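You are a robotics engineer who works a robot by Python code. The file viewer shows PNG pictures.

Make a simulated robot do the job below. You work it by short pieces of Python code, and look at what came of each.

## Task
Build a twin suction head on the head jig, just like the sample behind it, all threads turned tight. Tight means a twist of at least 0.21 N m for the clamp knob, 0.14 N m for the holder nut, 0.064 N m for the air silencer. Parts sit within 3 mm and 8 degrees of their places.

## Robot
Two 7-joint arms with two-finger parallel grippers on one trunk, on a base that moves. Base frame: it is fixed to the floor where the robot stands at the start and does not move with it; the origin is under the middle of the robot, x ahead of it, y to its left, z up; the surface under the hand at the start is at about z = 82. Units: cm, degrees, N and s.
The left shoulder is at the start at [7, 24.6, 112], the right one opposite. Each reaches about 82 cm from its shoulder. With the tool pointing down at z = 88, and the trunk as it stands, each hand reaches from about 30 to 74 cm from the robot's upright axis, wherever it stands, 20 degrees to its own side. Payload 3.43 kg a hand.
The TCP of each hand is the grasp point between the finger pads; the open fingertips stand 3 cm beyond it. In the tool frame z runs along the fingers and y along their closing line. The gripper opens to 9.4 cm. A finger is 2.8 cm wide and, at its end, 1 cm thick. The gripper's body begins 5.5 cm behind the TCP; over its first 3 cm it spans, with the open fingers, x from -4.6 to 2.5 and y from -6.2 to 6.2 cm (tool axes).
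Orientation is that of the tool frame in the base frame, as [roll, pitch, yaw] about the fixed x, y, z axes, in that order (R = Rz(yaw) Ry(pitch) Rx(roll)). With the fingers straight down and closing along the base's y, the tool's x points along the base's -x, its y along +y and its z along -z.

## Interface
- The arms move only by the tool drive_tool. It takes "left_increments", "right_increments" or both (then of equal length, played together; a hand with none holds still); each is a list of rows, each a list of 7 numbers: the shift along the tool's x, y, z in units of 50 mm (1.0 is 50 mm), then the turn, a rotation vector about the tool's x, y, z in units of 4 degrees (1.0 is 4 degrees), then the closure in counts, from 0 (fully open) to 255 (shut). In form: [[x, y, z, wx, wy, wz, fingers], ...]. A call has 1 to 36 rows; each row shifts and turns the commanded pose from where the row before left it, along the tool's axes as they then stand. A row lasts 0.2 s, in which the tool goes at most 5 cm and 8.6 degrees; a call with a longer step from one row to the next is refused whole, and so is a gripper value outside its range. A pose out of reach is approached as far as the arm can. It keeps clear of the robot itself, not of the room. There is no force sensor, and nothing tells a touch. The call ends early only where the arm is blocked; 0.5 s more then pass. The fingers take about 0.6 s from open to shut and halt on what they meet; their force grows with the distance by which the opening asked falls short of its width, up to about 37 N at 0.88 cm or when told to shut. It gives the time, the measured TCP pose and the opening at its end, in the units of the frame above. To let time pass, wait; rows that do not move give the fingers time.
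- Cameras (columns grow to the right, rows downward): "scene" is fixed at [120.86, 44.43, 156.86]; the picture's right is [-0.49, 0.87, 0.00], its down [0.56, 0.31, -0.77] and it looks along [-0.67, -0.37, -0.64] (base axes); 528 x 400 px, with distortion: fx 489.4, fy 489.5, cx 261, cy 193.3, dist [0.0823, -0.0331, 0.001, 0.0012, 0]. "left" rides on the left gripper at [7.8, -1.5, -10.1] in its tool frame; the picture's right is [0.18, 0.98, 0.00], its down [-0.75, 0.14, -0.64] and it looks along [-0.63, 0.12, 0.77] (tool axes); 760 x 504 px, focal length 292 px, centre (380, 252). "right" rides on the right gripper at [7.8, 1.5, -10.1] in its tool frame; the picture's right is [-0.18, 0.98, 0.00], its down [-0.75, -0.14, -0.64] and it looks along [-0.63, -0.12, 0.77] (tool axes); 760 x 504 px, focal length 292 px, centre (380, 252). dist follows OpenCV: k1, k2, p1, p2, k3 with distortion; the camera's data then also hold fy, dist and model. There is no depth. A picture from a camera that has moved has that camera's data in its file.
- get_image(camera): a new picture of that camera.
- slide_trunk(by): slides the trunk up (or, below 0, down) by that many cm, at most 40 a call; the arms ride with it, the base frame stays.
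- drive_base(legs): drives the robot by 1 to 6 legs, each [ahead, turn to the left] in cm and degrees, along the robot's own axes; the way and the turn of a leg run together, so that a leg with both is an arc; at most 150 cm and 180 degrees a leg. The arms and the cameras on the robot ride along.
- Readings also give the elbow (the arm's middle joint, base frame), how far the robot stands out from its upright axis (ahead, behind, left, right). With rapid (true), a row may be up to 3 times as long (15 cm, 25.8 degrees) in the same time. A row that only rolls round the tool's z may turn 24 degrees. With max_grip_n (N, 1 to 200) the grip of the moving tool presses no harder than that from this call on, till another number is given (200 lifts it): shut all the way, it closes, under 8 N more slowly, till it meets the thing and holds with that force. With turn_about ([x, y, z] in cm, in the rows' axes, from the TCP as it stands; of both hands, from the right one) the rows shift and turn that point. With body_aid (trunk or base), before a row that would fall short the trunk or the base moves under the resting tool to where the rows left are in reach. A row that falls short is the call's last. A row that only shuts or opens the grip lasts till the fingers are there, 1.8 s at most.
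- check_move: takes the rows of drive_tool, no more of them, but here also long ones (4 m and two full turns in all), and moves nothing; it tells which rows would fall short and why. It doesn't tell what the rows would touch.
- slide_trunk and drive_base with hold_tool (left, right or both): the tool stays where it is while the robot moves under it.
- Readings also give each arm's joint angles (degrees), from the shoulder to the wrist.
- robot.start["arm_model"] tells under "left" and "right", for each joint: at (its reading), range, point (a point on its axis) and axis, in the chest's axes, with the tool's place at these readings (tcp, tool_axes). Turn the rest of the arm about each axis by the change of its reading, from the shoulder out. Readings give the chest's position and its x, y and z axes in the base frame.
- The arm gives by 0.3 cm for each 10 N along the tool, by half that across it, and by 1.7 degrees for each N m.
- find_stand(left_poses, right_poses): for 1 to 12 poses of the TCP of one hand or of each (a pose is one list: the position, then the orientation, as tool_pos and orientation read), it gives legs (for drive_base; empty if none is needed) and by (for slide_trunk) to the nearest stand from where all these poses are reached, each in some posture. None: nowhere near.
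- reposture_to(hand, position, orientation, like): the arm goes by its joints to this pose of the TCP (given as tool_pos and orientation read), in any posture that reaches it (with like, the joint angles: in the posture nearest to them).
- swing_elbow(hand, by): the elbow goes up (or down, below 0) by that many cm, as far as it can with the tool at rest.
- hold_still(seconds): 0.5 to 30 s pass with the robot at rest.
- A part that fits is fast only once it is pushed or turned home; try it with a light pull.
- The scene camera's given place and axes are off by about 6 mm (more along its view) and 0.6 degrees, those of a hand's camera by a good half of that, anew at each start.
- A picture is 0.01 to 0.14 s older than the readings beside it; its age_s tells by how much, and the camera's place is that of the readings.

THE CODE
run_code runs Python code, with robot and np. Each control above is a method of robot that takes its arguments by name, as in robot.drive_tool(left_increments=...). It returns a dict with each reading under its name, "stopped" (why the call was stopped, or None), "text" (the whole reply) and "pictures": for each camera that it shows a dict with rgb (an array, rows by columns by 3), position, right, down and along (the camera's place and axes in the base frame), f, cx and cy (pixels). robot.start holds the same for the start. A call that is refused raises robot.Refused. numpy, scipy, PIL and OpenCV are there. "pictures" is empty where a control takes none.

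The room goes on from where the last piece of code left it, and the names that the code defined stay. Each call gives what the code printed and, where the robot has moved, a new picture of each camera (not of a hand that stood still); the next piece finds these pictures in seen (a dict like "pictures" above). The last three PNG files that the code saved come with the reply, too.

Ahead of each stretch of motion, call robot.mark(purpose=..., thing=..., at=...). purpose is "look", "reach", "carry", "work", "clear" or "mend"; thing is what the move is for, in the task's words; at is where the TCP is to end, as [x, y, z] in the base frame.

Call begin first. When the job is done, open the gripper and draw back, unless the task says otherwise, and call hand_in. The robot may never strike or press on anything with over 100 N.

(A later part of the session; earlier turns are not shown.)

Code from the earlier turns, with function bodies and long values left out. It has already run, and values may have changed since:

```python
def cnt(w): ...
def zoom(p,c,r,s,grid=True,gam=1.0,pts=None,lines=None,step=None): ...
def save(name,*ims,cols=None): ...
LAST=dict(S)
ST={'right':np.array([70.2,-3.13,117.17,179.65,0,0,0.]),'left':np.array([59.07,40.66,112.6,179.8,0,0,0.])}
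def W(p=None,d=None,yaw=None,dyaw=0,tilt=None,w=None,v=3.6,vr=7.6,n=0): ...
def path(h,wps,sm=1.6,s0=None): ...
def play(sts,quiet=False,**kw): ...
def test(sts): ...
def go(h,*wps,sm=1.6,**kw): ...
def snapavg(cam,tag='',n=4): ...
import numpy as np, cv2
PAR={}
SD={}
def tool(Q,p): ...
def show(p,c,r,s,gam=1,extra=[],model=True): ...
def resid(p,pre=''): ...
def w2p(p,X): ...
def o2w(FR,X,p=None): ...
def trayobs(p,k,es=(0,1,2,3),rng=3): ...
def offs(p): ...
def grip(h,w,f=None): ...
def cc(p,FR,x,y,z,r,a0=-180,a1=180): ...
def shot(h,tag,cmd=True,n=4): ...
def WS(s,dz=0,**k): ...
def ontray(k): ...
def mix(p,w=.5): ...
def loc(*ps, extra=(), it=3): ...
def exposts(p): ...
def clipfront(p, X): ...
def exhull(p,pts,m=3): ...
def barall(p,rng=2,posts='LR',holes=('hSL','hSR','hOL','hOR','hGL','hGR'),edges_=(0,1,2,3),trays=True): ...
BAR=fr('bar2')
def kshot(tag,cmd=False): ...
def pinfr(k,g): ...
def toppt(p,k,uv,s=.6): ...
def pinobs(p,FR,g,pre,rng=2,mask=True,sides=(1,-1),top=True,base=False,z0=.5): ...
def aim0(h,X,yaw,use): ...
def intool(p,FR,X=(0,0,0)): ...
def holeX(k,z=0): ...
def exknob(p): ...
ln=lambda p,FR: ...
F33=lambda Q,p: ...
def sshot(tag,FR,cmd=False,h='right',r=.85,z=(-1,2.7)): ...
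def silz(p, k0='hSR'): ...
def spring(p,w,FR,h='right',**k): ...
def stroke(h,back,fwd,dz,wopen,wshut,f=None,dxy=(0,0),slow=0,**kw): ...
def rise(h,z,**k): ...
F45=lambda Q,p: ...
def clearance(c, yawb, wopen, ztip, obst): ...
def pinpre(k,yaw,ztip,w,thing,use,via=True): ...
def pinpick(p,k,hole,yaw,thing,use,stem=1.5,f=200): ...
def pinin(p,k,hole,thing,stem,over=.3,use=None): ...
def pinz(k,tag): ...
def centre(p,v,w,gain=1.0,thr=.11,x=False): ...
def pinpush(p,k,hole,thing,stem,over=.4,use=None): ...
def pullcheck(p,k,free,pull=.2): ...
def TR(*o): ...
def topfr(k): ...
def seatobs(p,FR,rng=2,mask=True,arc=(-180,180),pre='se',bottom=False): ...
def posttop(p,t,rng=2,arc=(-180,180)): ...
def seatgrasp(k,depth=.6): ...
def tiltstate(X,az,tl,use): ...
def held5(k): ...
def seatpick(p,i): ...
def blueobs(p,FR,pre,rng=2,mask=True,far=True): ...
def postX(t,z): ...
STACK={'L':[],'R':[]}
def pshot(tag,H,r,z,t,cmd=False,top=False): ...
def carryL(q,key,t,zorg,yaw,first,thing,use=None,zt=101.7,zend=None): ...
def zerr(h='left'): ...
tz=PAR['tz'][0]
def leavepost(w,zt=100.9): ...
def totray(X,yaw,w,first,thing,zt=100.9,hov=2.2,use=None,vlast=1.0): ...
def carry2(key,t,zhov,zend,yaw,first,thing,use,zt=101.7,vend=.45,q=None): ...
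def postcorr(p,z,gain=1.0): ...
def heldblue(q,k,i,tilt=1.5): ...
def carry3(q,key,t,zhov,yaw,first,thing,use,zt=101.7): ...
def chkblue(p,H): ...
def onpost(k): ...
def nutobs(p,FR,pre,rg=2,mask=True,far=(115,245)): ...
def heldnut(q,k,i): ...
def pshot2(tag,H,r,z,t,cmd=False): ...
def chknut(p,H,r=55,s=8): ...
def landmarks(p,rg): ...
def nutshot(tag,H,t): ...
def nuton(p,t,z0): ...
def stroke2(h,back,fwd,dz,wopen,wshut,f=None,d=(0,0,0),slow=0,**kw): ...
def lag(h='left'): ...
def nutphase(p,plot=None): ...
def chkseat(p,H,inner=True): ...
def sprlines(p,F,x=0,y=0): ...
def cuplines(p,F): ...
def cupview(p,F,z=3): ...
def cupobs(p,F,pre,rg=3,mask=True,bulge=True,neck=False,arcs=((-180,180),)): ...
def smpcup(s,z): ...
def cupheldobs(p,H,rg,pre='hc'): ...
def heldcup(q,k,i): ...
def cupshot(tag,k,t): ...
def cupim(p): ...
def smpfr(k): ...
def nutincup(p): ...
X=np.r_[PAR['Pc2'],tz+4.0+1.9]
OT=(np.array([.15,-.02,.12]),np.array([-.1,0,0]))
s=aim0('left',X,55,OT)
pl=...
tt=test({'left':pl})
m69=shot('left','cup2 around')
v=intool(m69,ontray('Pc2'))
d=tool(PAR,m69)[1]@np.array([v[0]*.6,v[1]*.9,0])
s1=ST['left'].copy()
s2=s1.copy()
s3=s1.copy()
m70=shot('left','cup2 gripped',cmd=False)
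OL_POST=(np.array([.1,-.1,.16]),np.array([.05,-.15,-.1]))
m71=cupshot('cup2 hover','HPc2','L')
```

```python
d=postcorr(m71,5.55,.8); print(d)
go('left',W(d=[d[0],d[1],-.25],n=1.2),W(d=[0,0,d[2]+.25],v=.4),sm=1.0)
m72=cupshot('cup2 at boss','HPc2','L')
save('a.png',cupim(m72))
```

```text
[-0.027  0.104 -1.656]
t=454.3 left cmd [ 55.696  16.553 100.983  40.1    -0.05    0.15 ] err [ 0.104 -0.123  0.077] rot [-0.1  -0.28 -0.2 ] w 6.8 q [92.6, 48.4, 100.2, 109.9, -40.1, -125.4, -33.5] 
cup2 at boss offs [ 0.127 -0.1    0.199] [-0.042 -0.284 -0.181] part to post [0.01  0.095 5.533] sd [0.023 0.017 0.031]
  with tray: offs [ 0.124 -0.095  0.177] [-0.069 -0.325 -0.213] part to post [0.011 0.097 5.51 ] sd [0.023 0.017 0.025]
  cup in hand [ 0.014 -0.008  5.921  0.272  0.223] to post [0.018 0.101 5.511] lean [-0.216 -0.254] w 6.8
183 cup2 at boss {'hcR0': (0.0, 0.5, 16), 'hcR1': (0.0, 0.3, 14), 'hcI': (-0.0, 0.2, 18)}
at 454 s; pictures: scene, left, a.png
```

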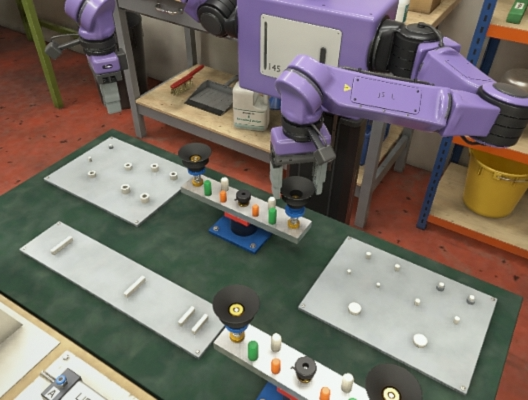

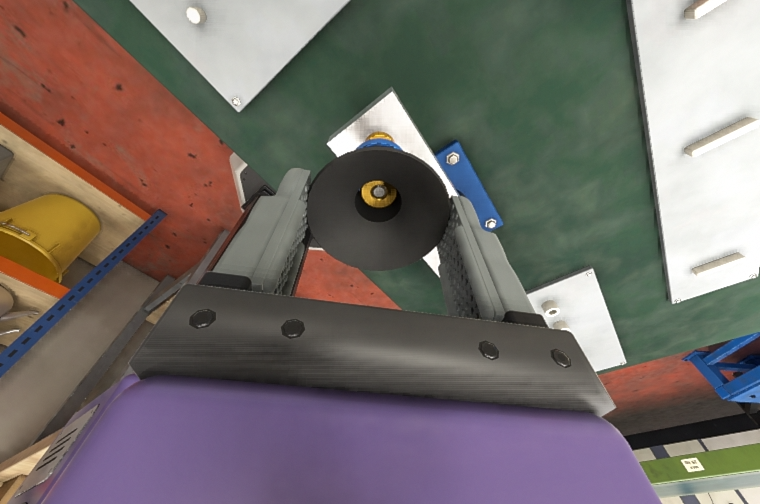

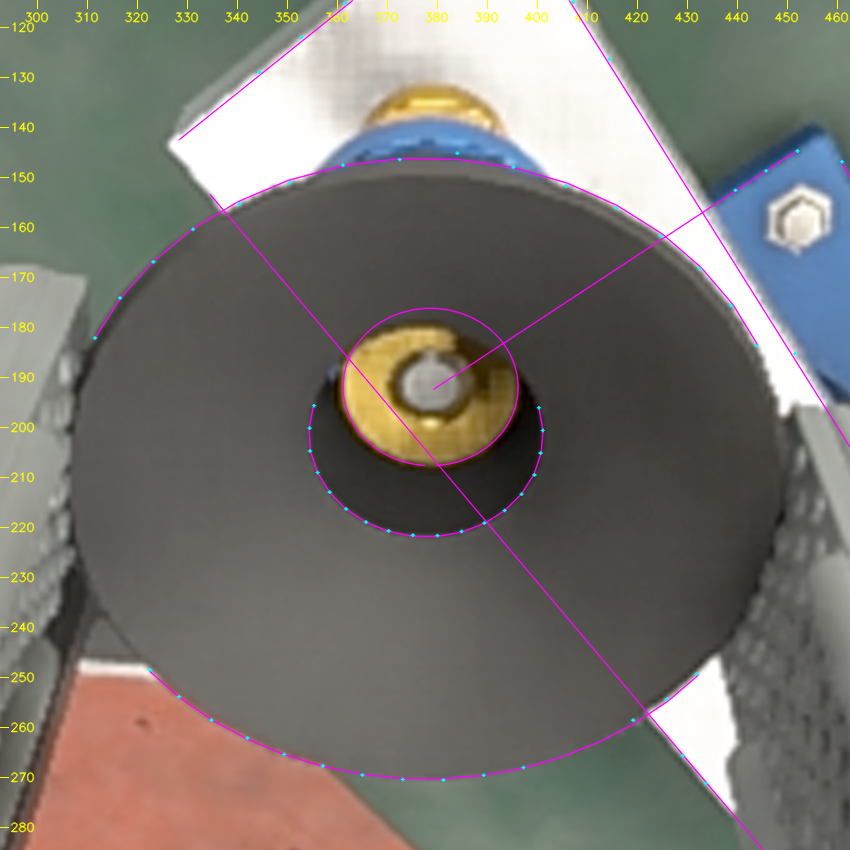

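```python
d=postcorr(m72,4.8,.75); print(d)
robot.mark(purpose='work',thing='suction cup',at=list(ST['left'][:3]-[0,0,1.25]))
go('left',W(d=[d[0],d[1],-.05],n=1),W(d=[0,0,d[2]+.05],v=.3),sm=1.0)
m73=cupshot('cup2 on boss','HPc2','L'); ims=[cupim(m73)]
if np.abs(m73['d'][:2]).max()<.08 and m73['d'][2]<4.92 and np.abs(PAR[m73['k']][3:]).max()<1.5:
    d=postcorr(m73,4.3-.5,.4)
    go('left',W(d=d,v=.3),sm=1.0)
    m74=cupshot('cup2 pressed','HPc2','L'); print('nut top over cup foot',nutincup(m74)); ims.append(cupim(m74))
save('a.png',*ims)
```

```text
[-0.018 -0.075 -0.711]
t=455.6 left cmd [ 55.678  16.478 100.272  40.1    -0.05    0.15 ] err [ 0.072 -0.208  0.008] rot [-0.03 -0.21 -0.3 ] w 6.8 q [91.6, 48.4, 100.0, 110.2, -41.6, -124.4, -34.1] 
cup2 on boss offs [ 0.141 -0.137  0.088] [ 0.038 -0.28  -0.226] part to post [ 0.014 -0.009  4.711] sd [0.022 0.017 0.03 ]
  with tray: offs [ 0.138 -0.131  0.064] [ 0.007 -0.325 -0.26 ] part to post [ 0.014 -0.006  4.687] sd [0.022 0.016 0.023]
  cup in hand [ 0.004 -0.008  5.925  0.25  -0.007] to post [ 0.014 -0.009  4.683] lean [-0.06  -0.156] w 6.8
184 cup2 on boss {'hcR0': (0.2, 0.7, 16), 'hcR1': (0.0, 0.4, 13), 'hcI': (0.0, 0.2, 18)}
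t=456.8 left cmd [55.673 16.482 99.389 40.1   -0.05   0.15 ] err [ 0.107 -0.112  0.481] rot [ 0.04 -0.29 -0.3 ] w 6.8 q [91.1, 48.5, 99.8, 110.3, -42.6, -123.8, -34.6] 
cup2 pressed offs [ 0.129 -0.079  0.545] [ 0.048 -0.347 -0.244] part to post [-0.     0.054  4.284] sd [0.023 0.017 0.03 ]
  with tray: offs [ 0.129 -0.076  0.533] [ 0.033 -0.366 -0.259] part to post [0.001 0.056 4.273] sd [0.023 0.016 0.023]
  cup in hand [ 0.02  -0.01   5.909  0.296  0.174] to post [0.01  0.065 4.285] lean [-0.199 -0.341] w 6.8
185 cup2 pressed {'hcR0': (0.1, 0.5, 16), 'hcR1': (-0.1, 1.0, 15), 'hcI': (-0.0, 0.3, 18)}
nut top over cup foot 2.5085708632034565
at 457 s; pictures: scene, left, a.png
```

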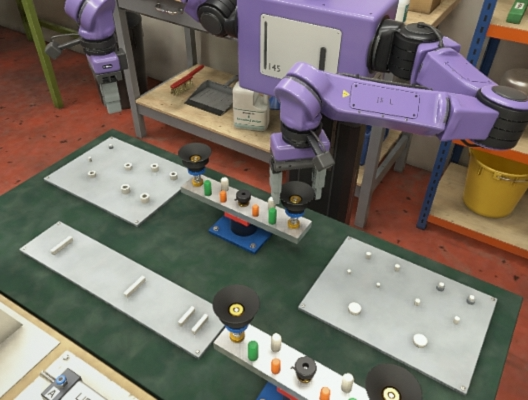

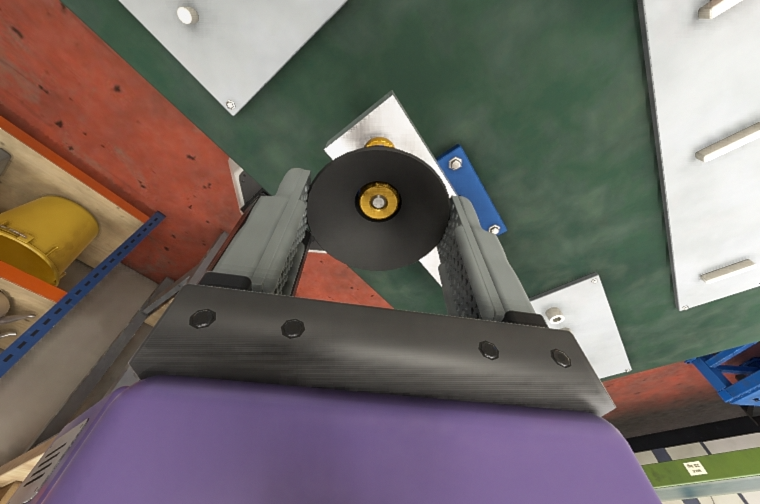

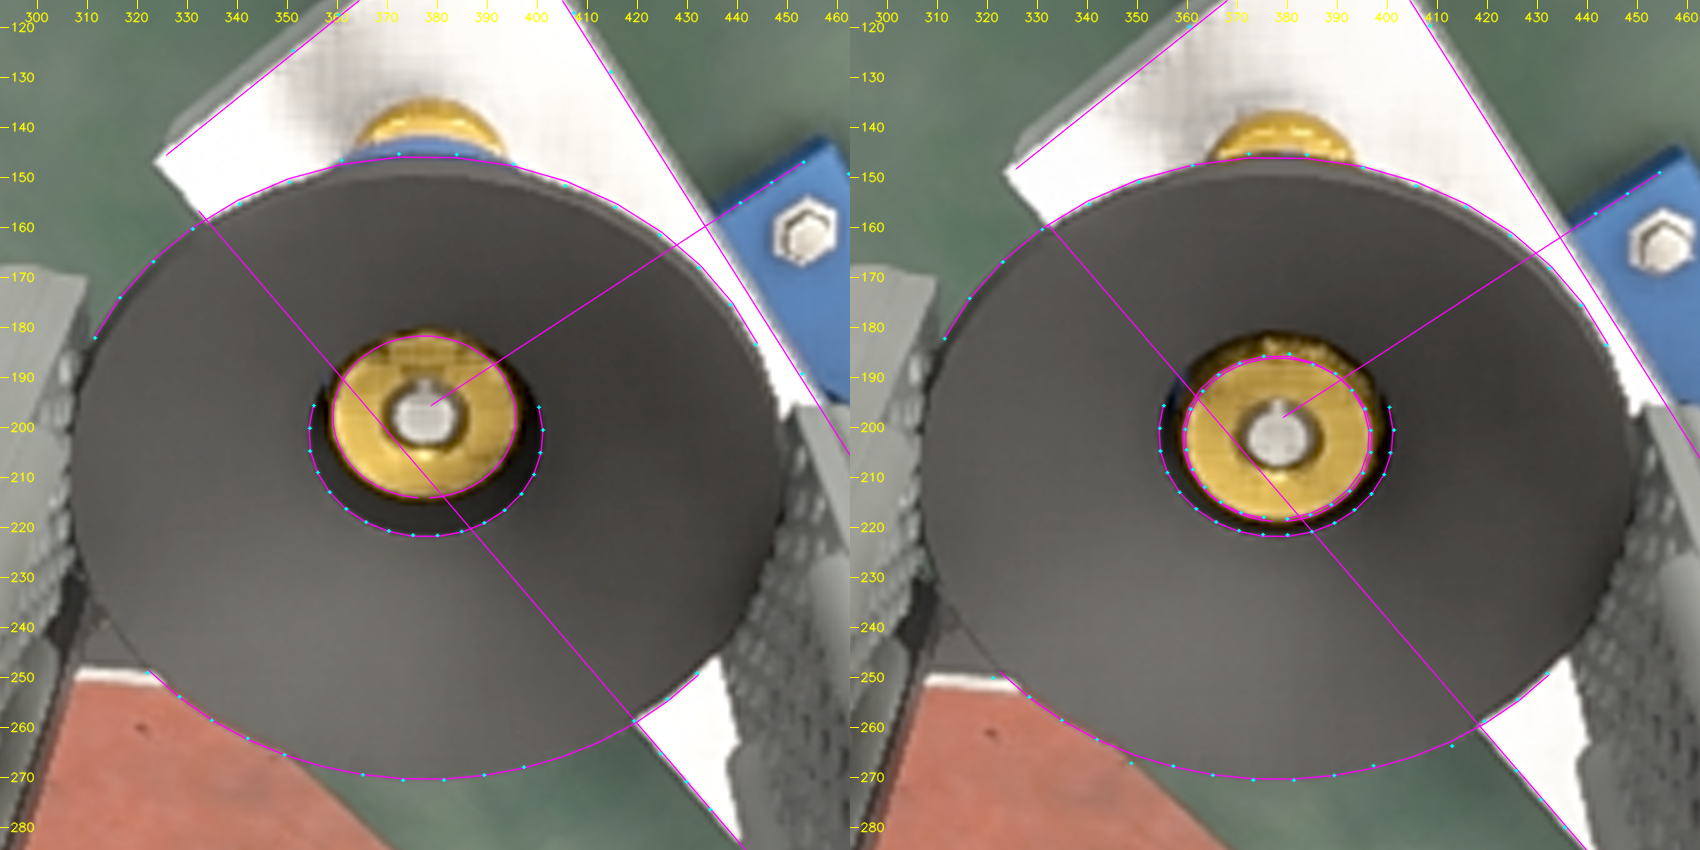

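```python
go('left',W(d=[0,0,.69],v=.35),sm=1.0)
m75=cupshot('cup2 pulled','HPc2','L'); print(nutincup(m75))
save('a.png',cupim(m75))
```

```text
t=457.8 left cmd [ 55.673  16.482 100.079  40.1    -0.05    0.15 ] err [ 0.117 -0.132 -0.209] rot [ 0.19 -0.16 -0.3 ] w 6.8 q [89.9, 48.1, 101.4, 110.4, -42.0, -125.6, -33.1] 
cup2 pulled offs [ 0.147 -0.114 -0.129] [ 0.242 -0.215 -0.258] part to post [0.005 0.04  4.3  ] sd [0.023 0.017 0.03 ]
  with tray: offs [ 0.147 -0.11  -0.142] [ 0.226 -0.236 -0.276] part to post [0.006 0.041 4.288] sd [0.023 0.016 0.023]
  cup in hand [ 0.019 -0.013  5.912  0.326  0.166] to post [0.014 0.052 4.298] lean [-0.033 -0.543] w 6.8
186 cup2 pulled {'hcR0': (0.1, 0.5, 16), 'hcR1': (-0.1, 1.0, 14), 'hcI': (0.0, 0.3, 18)}
2.5084754083770595
at 458 s; pictures: scene, a.png
```

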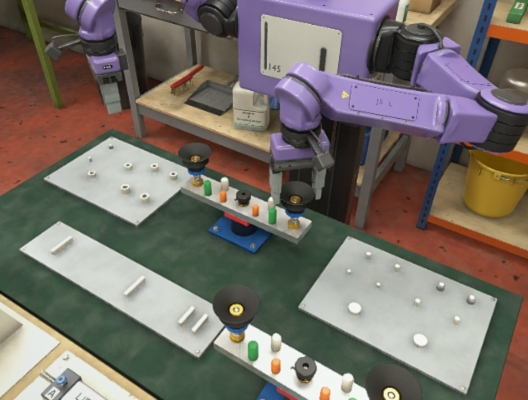

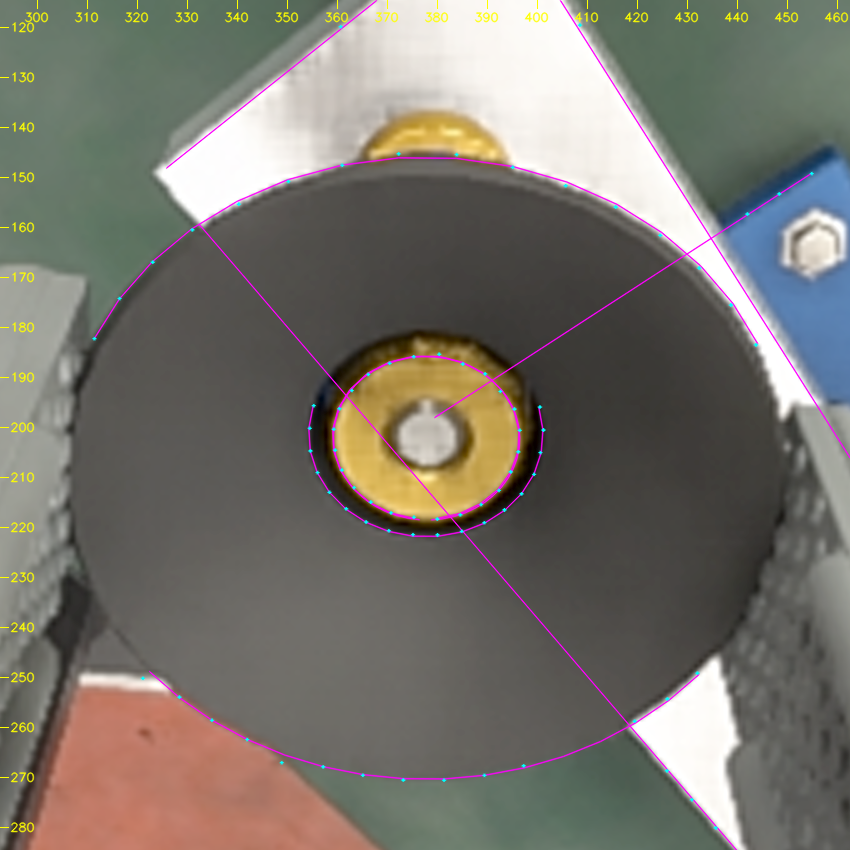

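```python
robot.mark(purpose='clear',thing='suction cup',at=[54,27,109])
grip('left',9.4)
pl=path('left',[rise('left',104.5,v=2.2),W(p=[54,27,109],yaw=35,tilt=[0,0])])
pr=path('right',[W(w=9.4,n=3)])
tt=test({'left':pl,'right':pr}); print(len(pl),tt); assert tt.startswith('every')
play({'left':pl,'right':pr})
f1=shot('left','final left'); f2=shot('right','final right'); f3=snapavg('scene','final scene',4)
save('a.png',zoom(f3,(280,270),(170,130),4.2,grid=False))
save('b.png',zoom(f1,(380,200),(380,200),2.2,grid=False))
save('c.png',zoom(f2,(380,200),(380,200),2.2,grid=False))
```

```text
t=458.5 left cmd [ 55.673  16.482 100.079  40.1    -0.05    0.15 ] err [ 0.077 -0.222  0.161] rot [ 0.11 -0.23 -0.3 ] w 9.38 q [90.3, 48.1, 101.4, 110.3, -41.5, -125.9, -32.9] 
7 every row is in reach
t=460.5 left cmd [ 54.  27. 109.  35.   0.   0.] err [-0.01 -0.13  0.23] rot [-0.08 -0.06  0.  ] w 9.38 q [102.0, 63.3, 102.5, 110.2, -21.4, -141.3, -40.0] 
t=460.5 right cmd [ 53.   -30.   104.   -35.    -0.08   0.15] err [-0.13 -0.15  0.01] rot [ 0.06 -0.01  0.1 ] w 9.35 q [161.5, 52.9, 24.5, 115.2, 95.3, 92.5, 42.6]
at 460 s; pictures: scene, right, left, a.png, b.png, c.png
```

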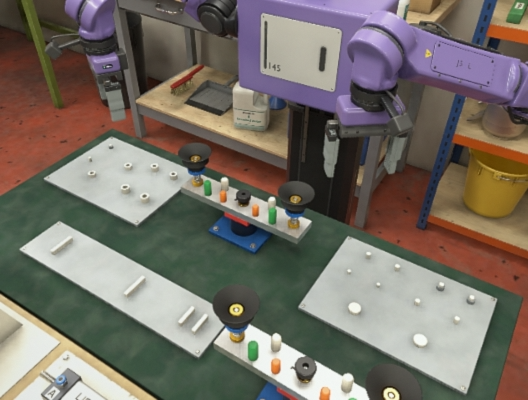

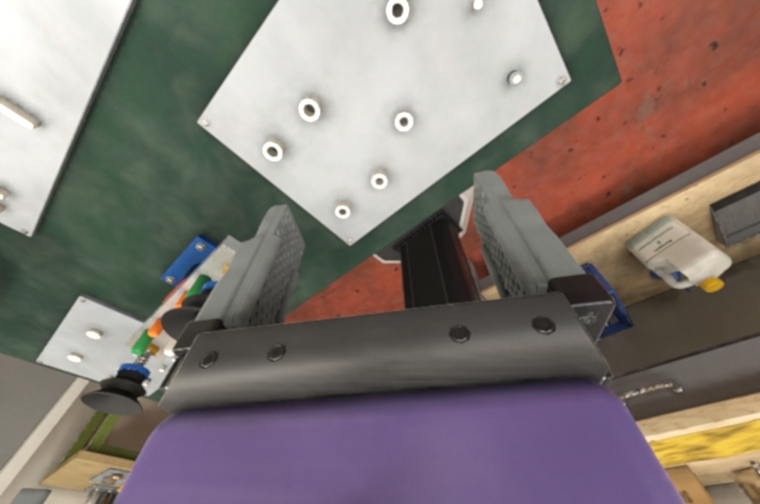

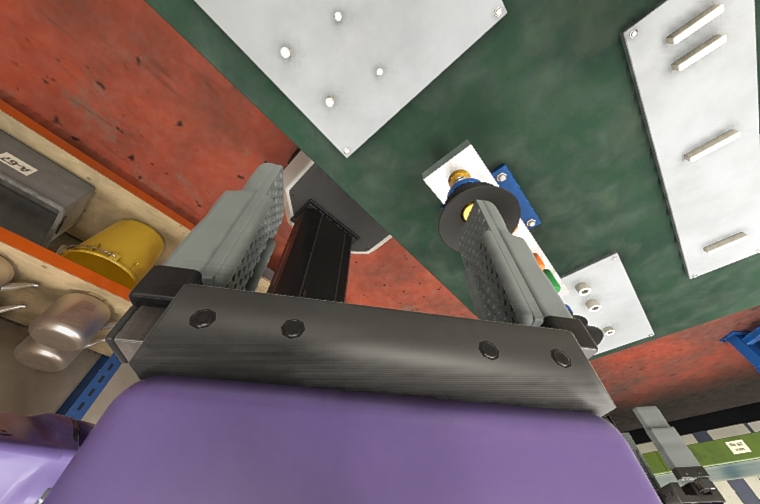

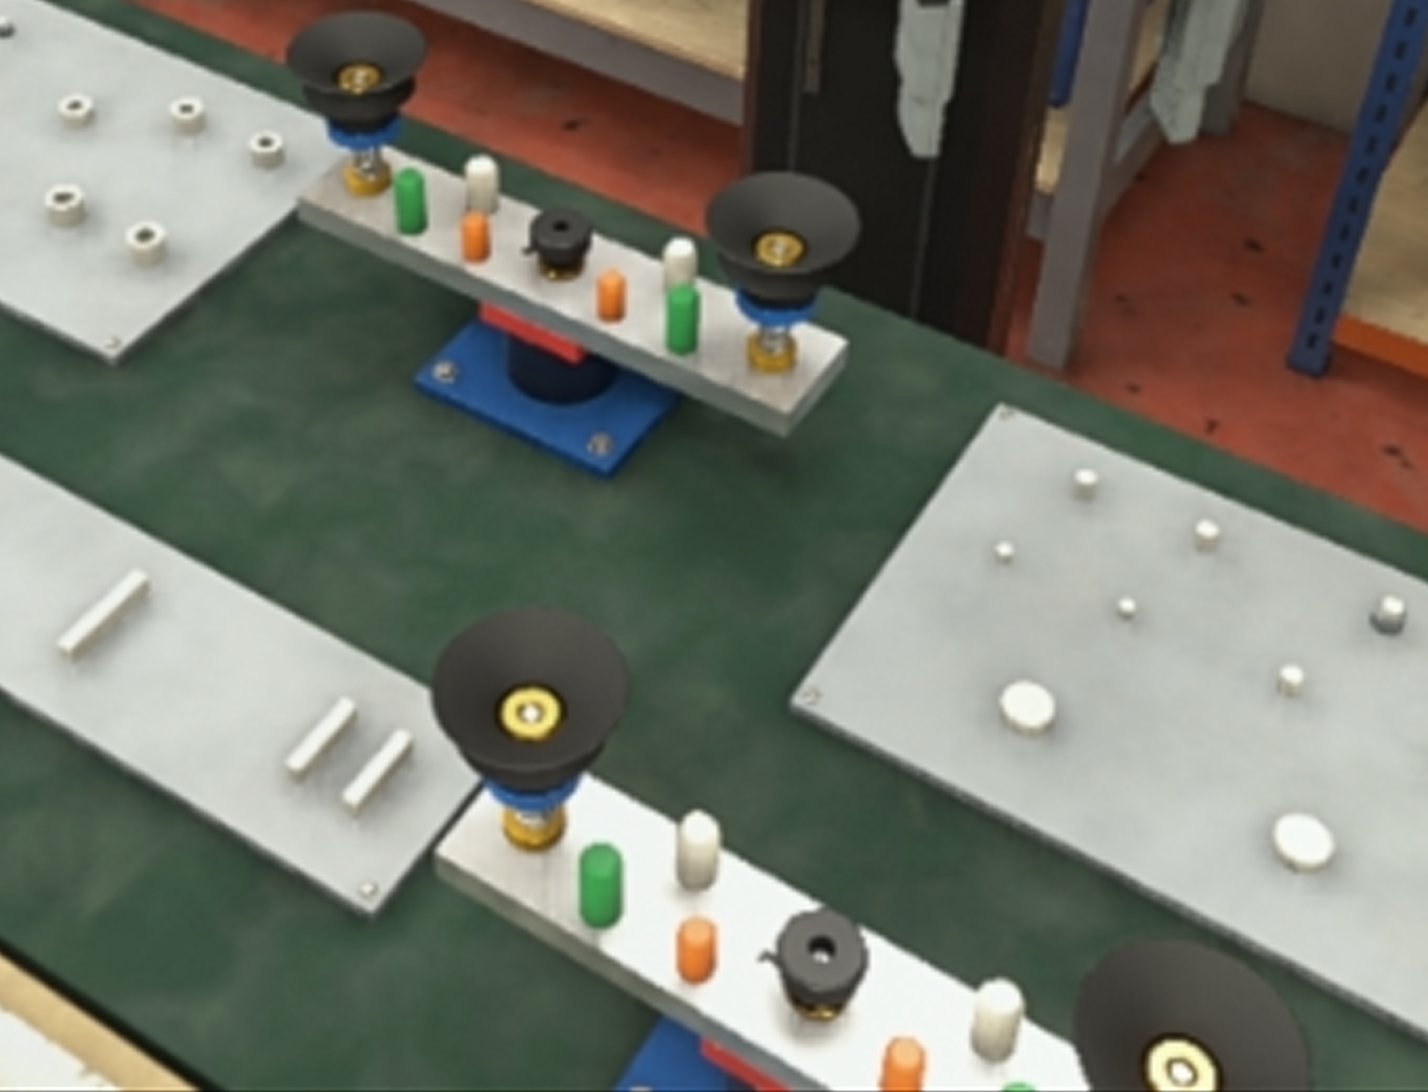

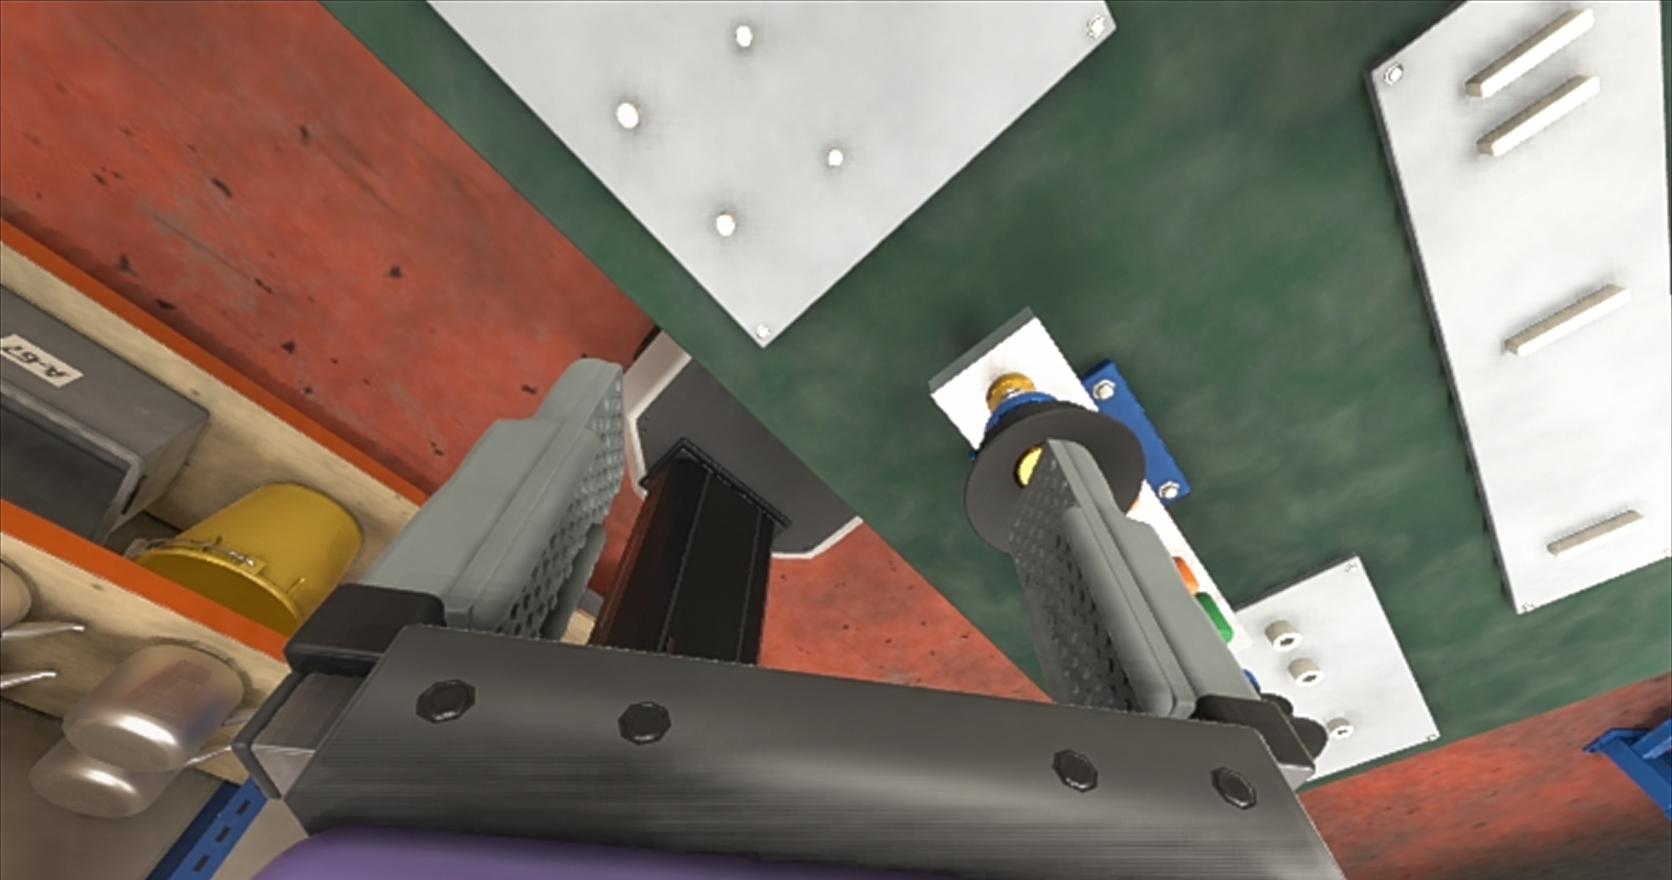

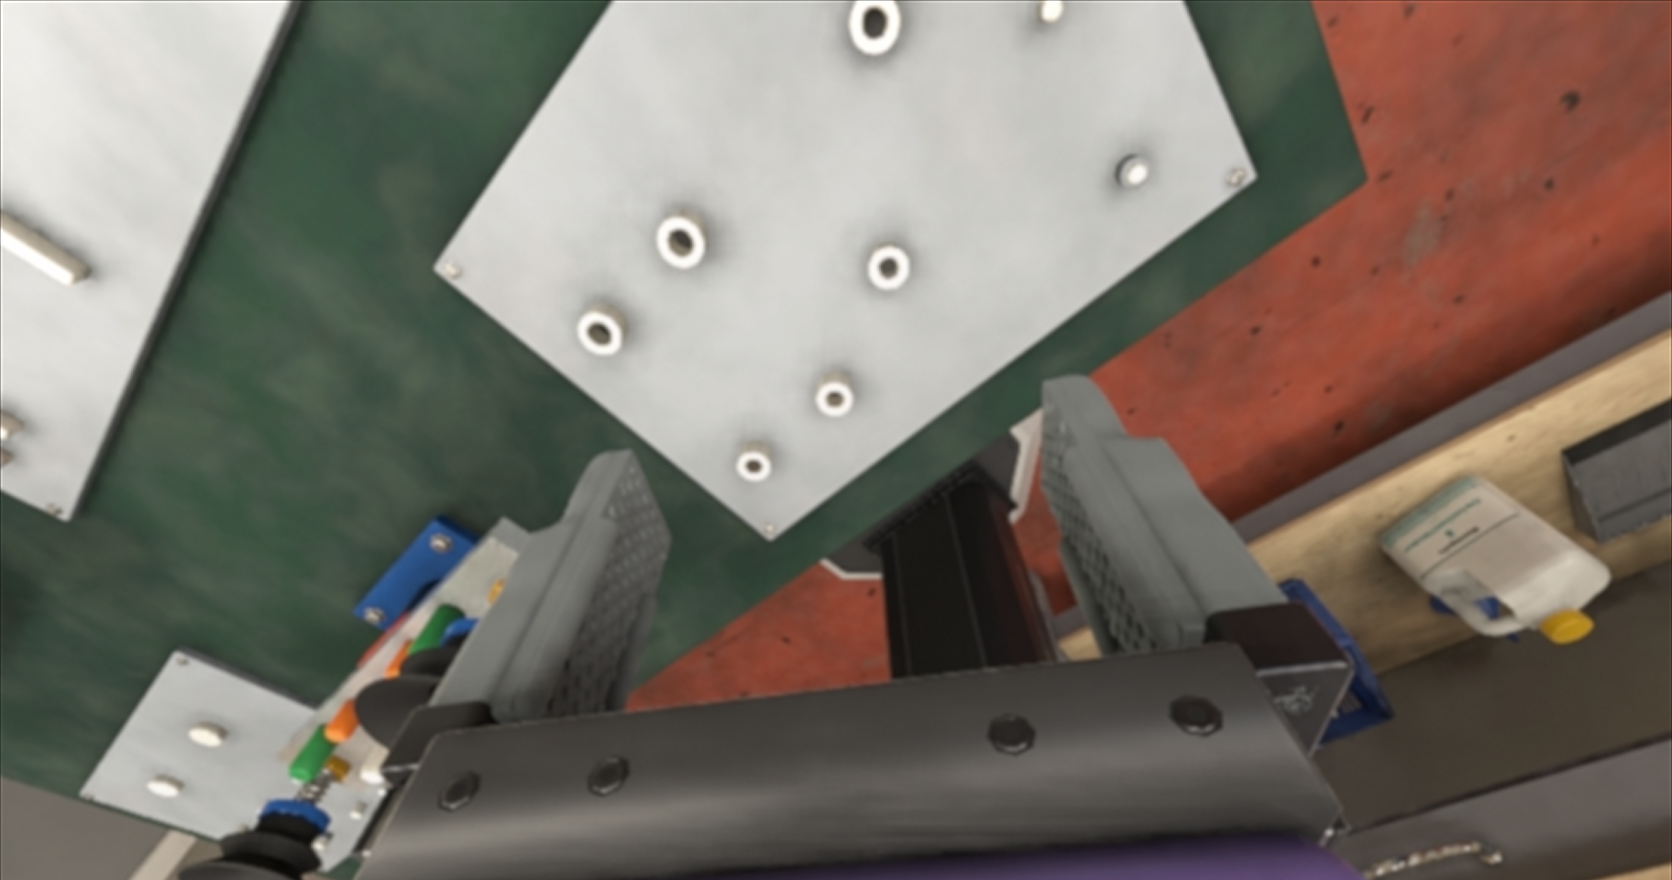

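```python
for rg in(4,2):
    trayobs(f1,'trayL',rng=rg); trayobs(f1,'trayB',(0,1,2),rg); loc(f1)
    trayobs(f2,'trayR',rng=rg); loc(f2)
def cupat(s): return lambda Q,p:(o2w(BAR,[0,12*s,4.3]),np.eye(3))
def stack(p,s):
    return cuplines(p,cupat(s))+[cc(p,BAR,0,12*s,.78,1.2,-90,90),cc(p,BAR,0,12*s,3.5,1.83,-90,90)]
barl=lambda p:[w2p(p,[o2w(BAR,[a*2.9,b*14.5,0]) for a,b in((1,1),(1,-1),(-1,-1),(-1,1),(1,1))])]
save('a.png',zoom(f1,(475,200),65,6,gam=.7,lines=stack(f1,1)+barl(f1)),zoom(f2,(160,335),85,4.6,gam=.7,lines=stack(f2,1)+stack(f2,-1)+barl(f2)))
```

```text
at 460 s; pictures: a.png
```

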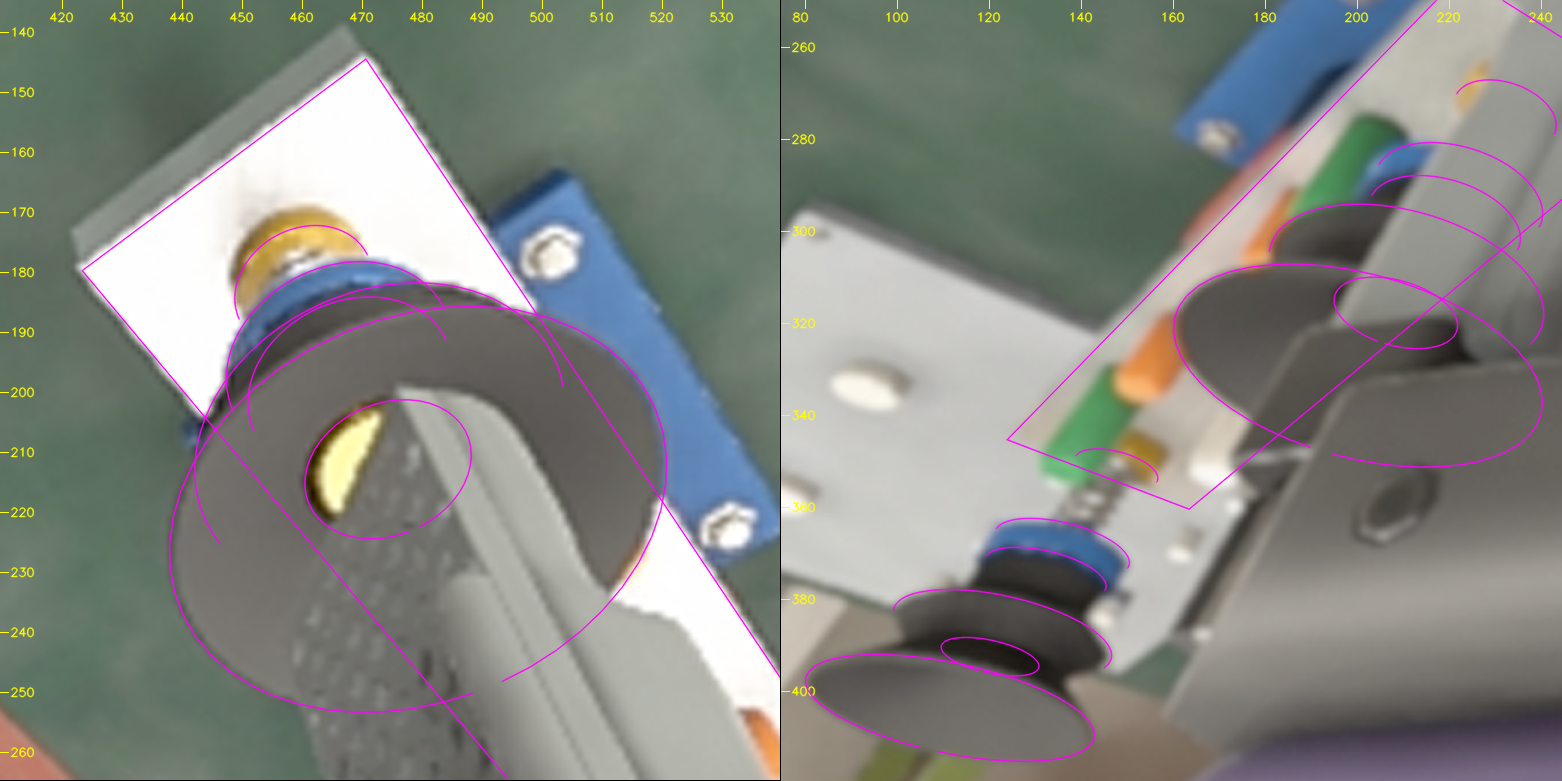

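Request:
hand_in()

```text
Handed in.
```

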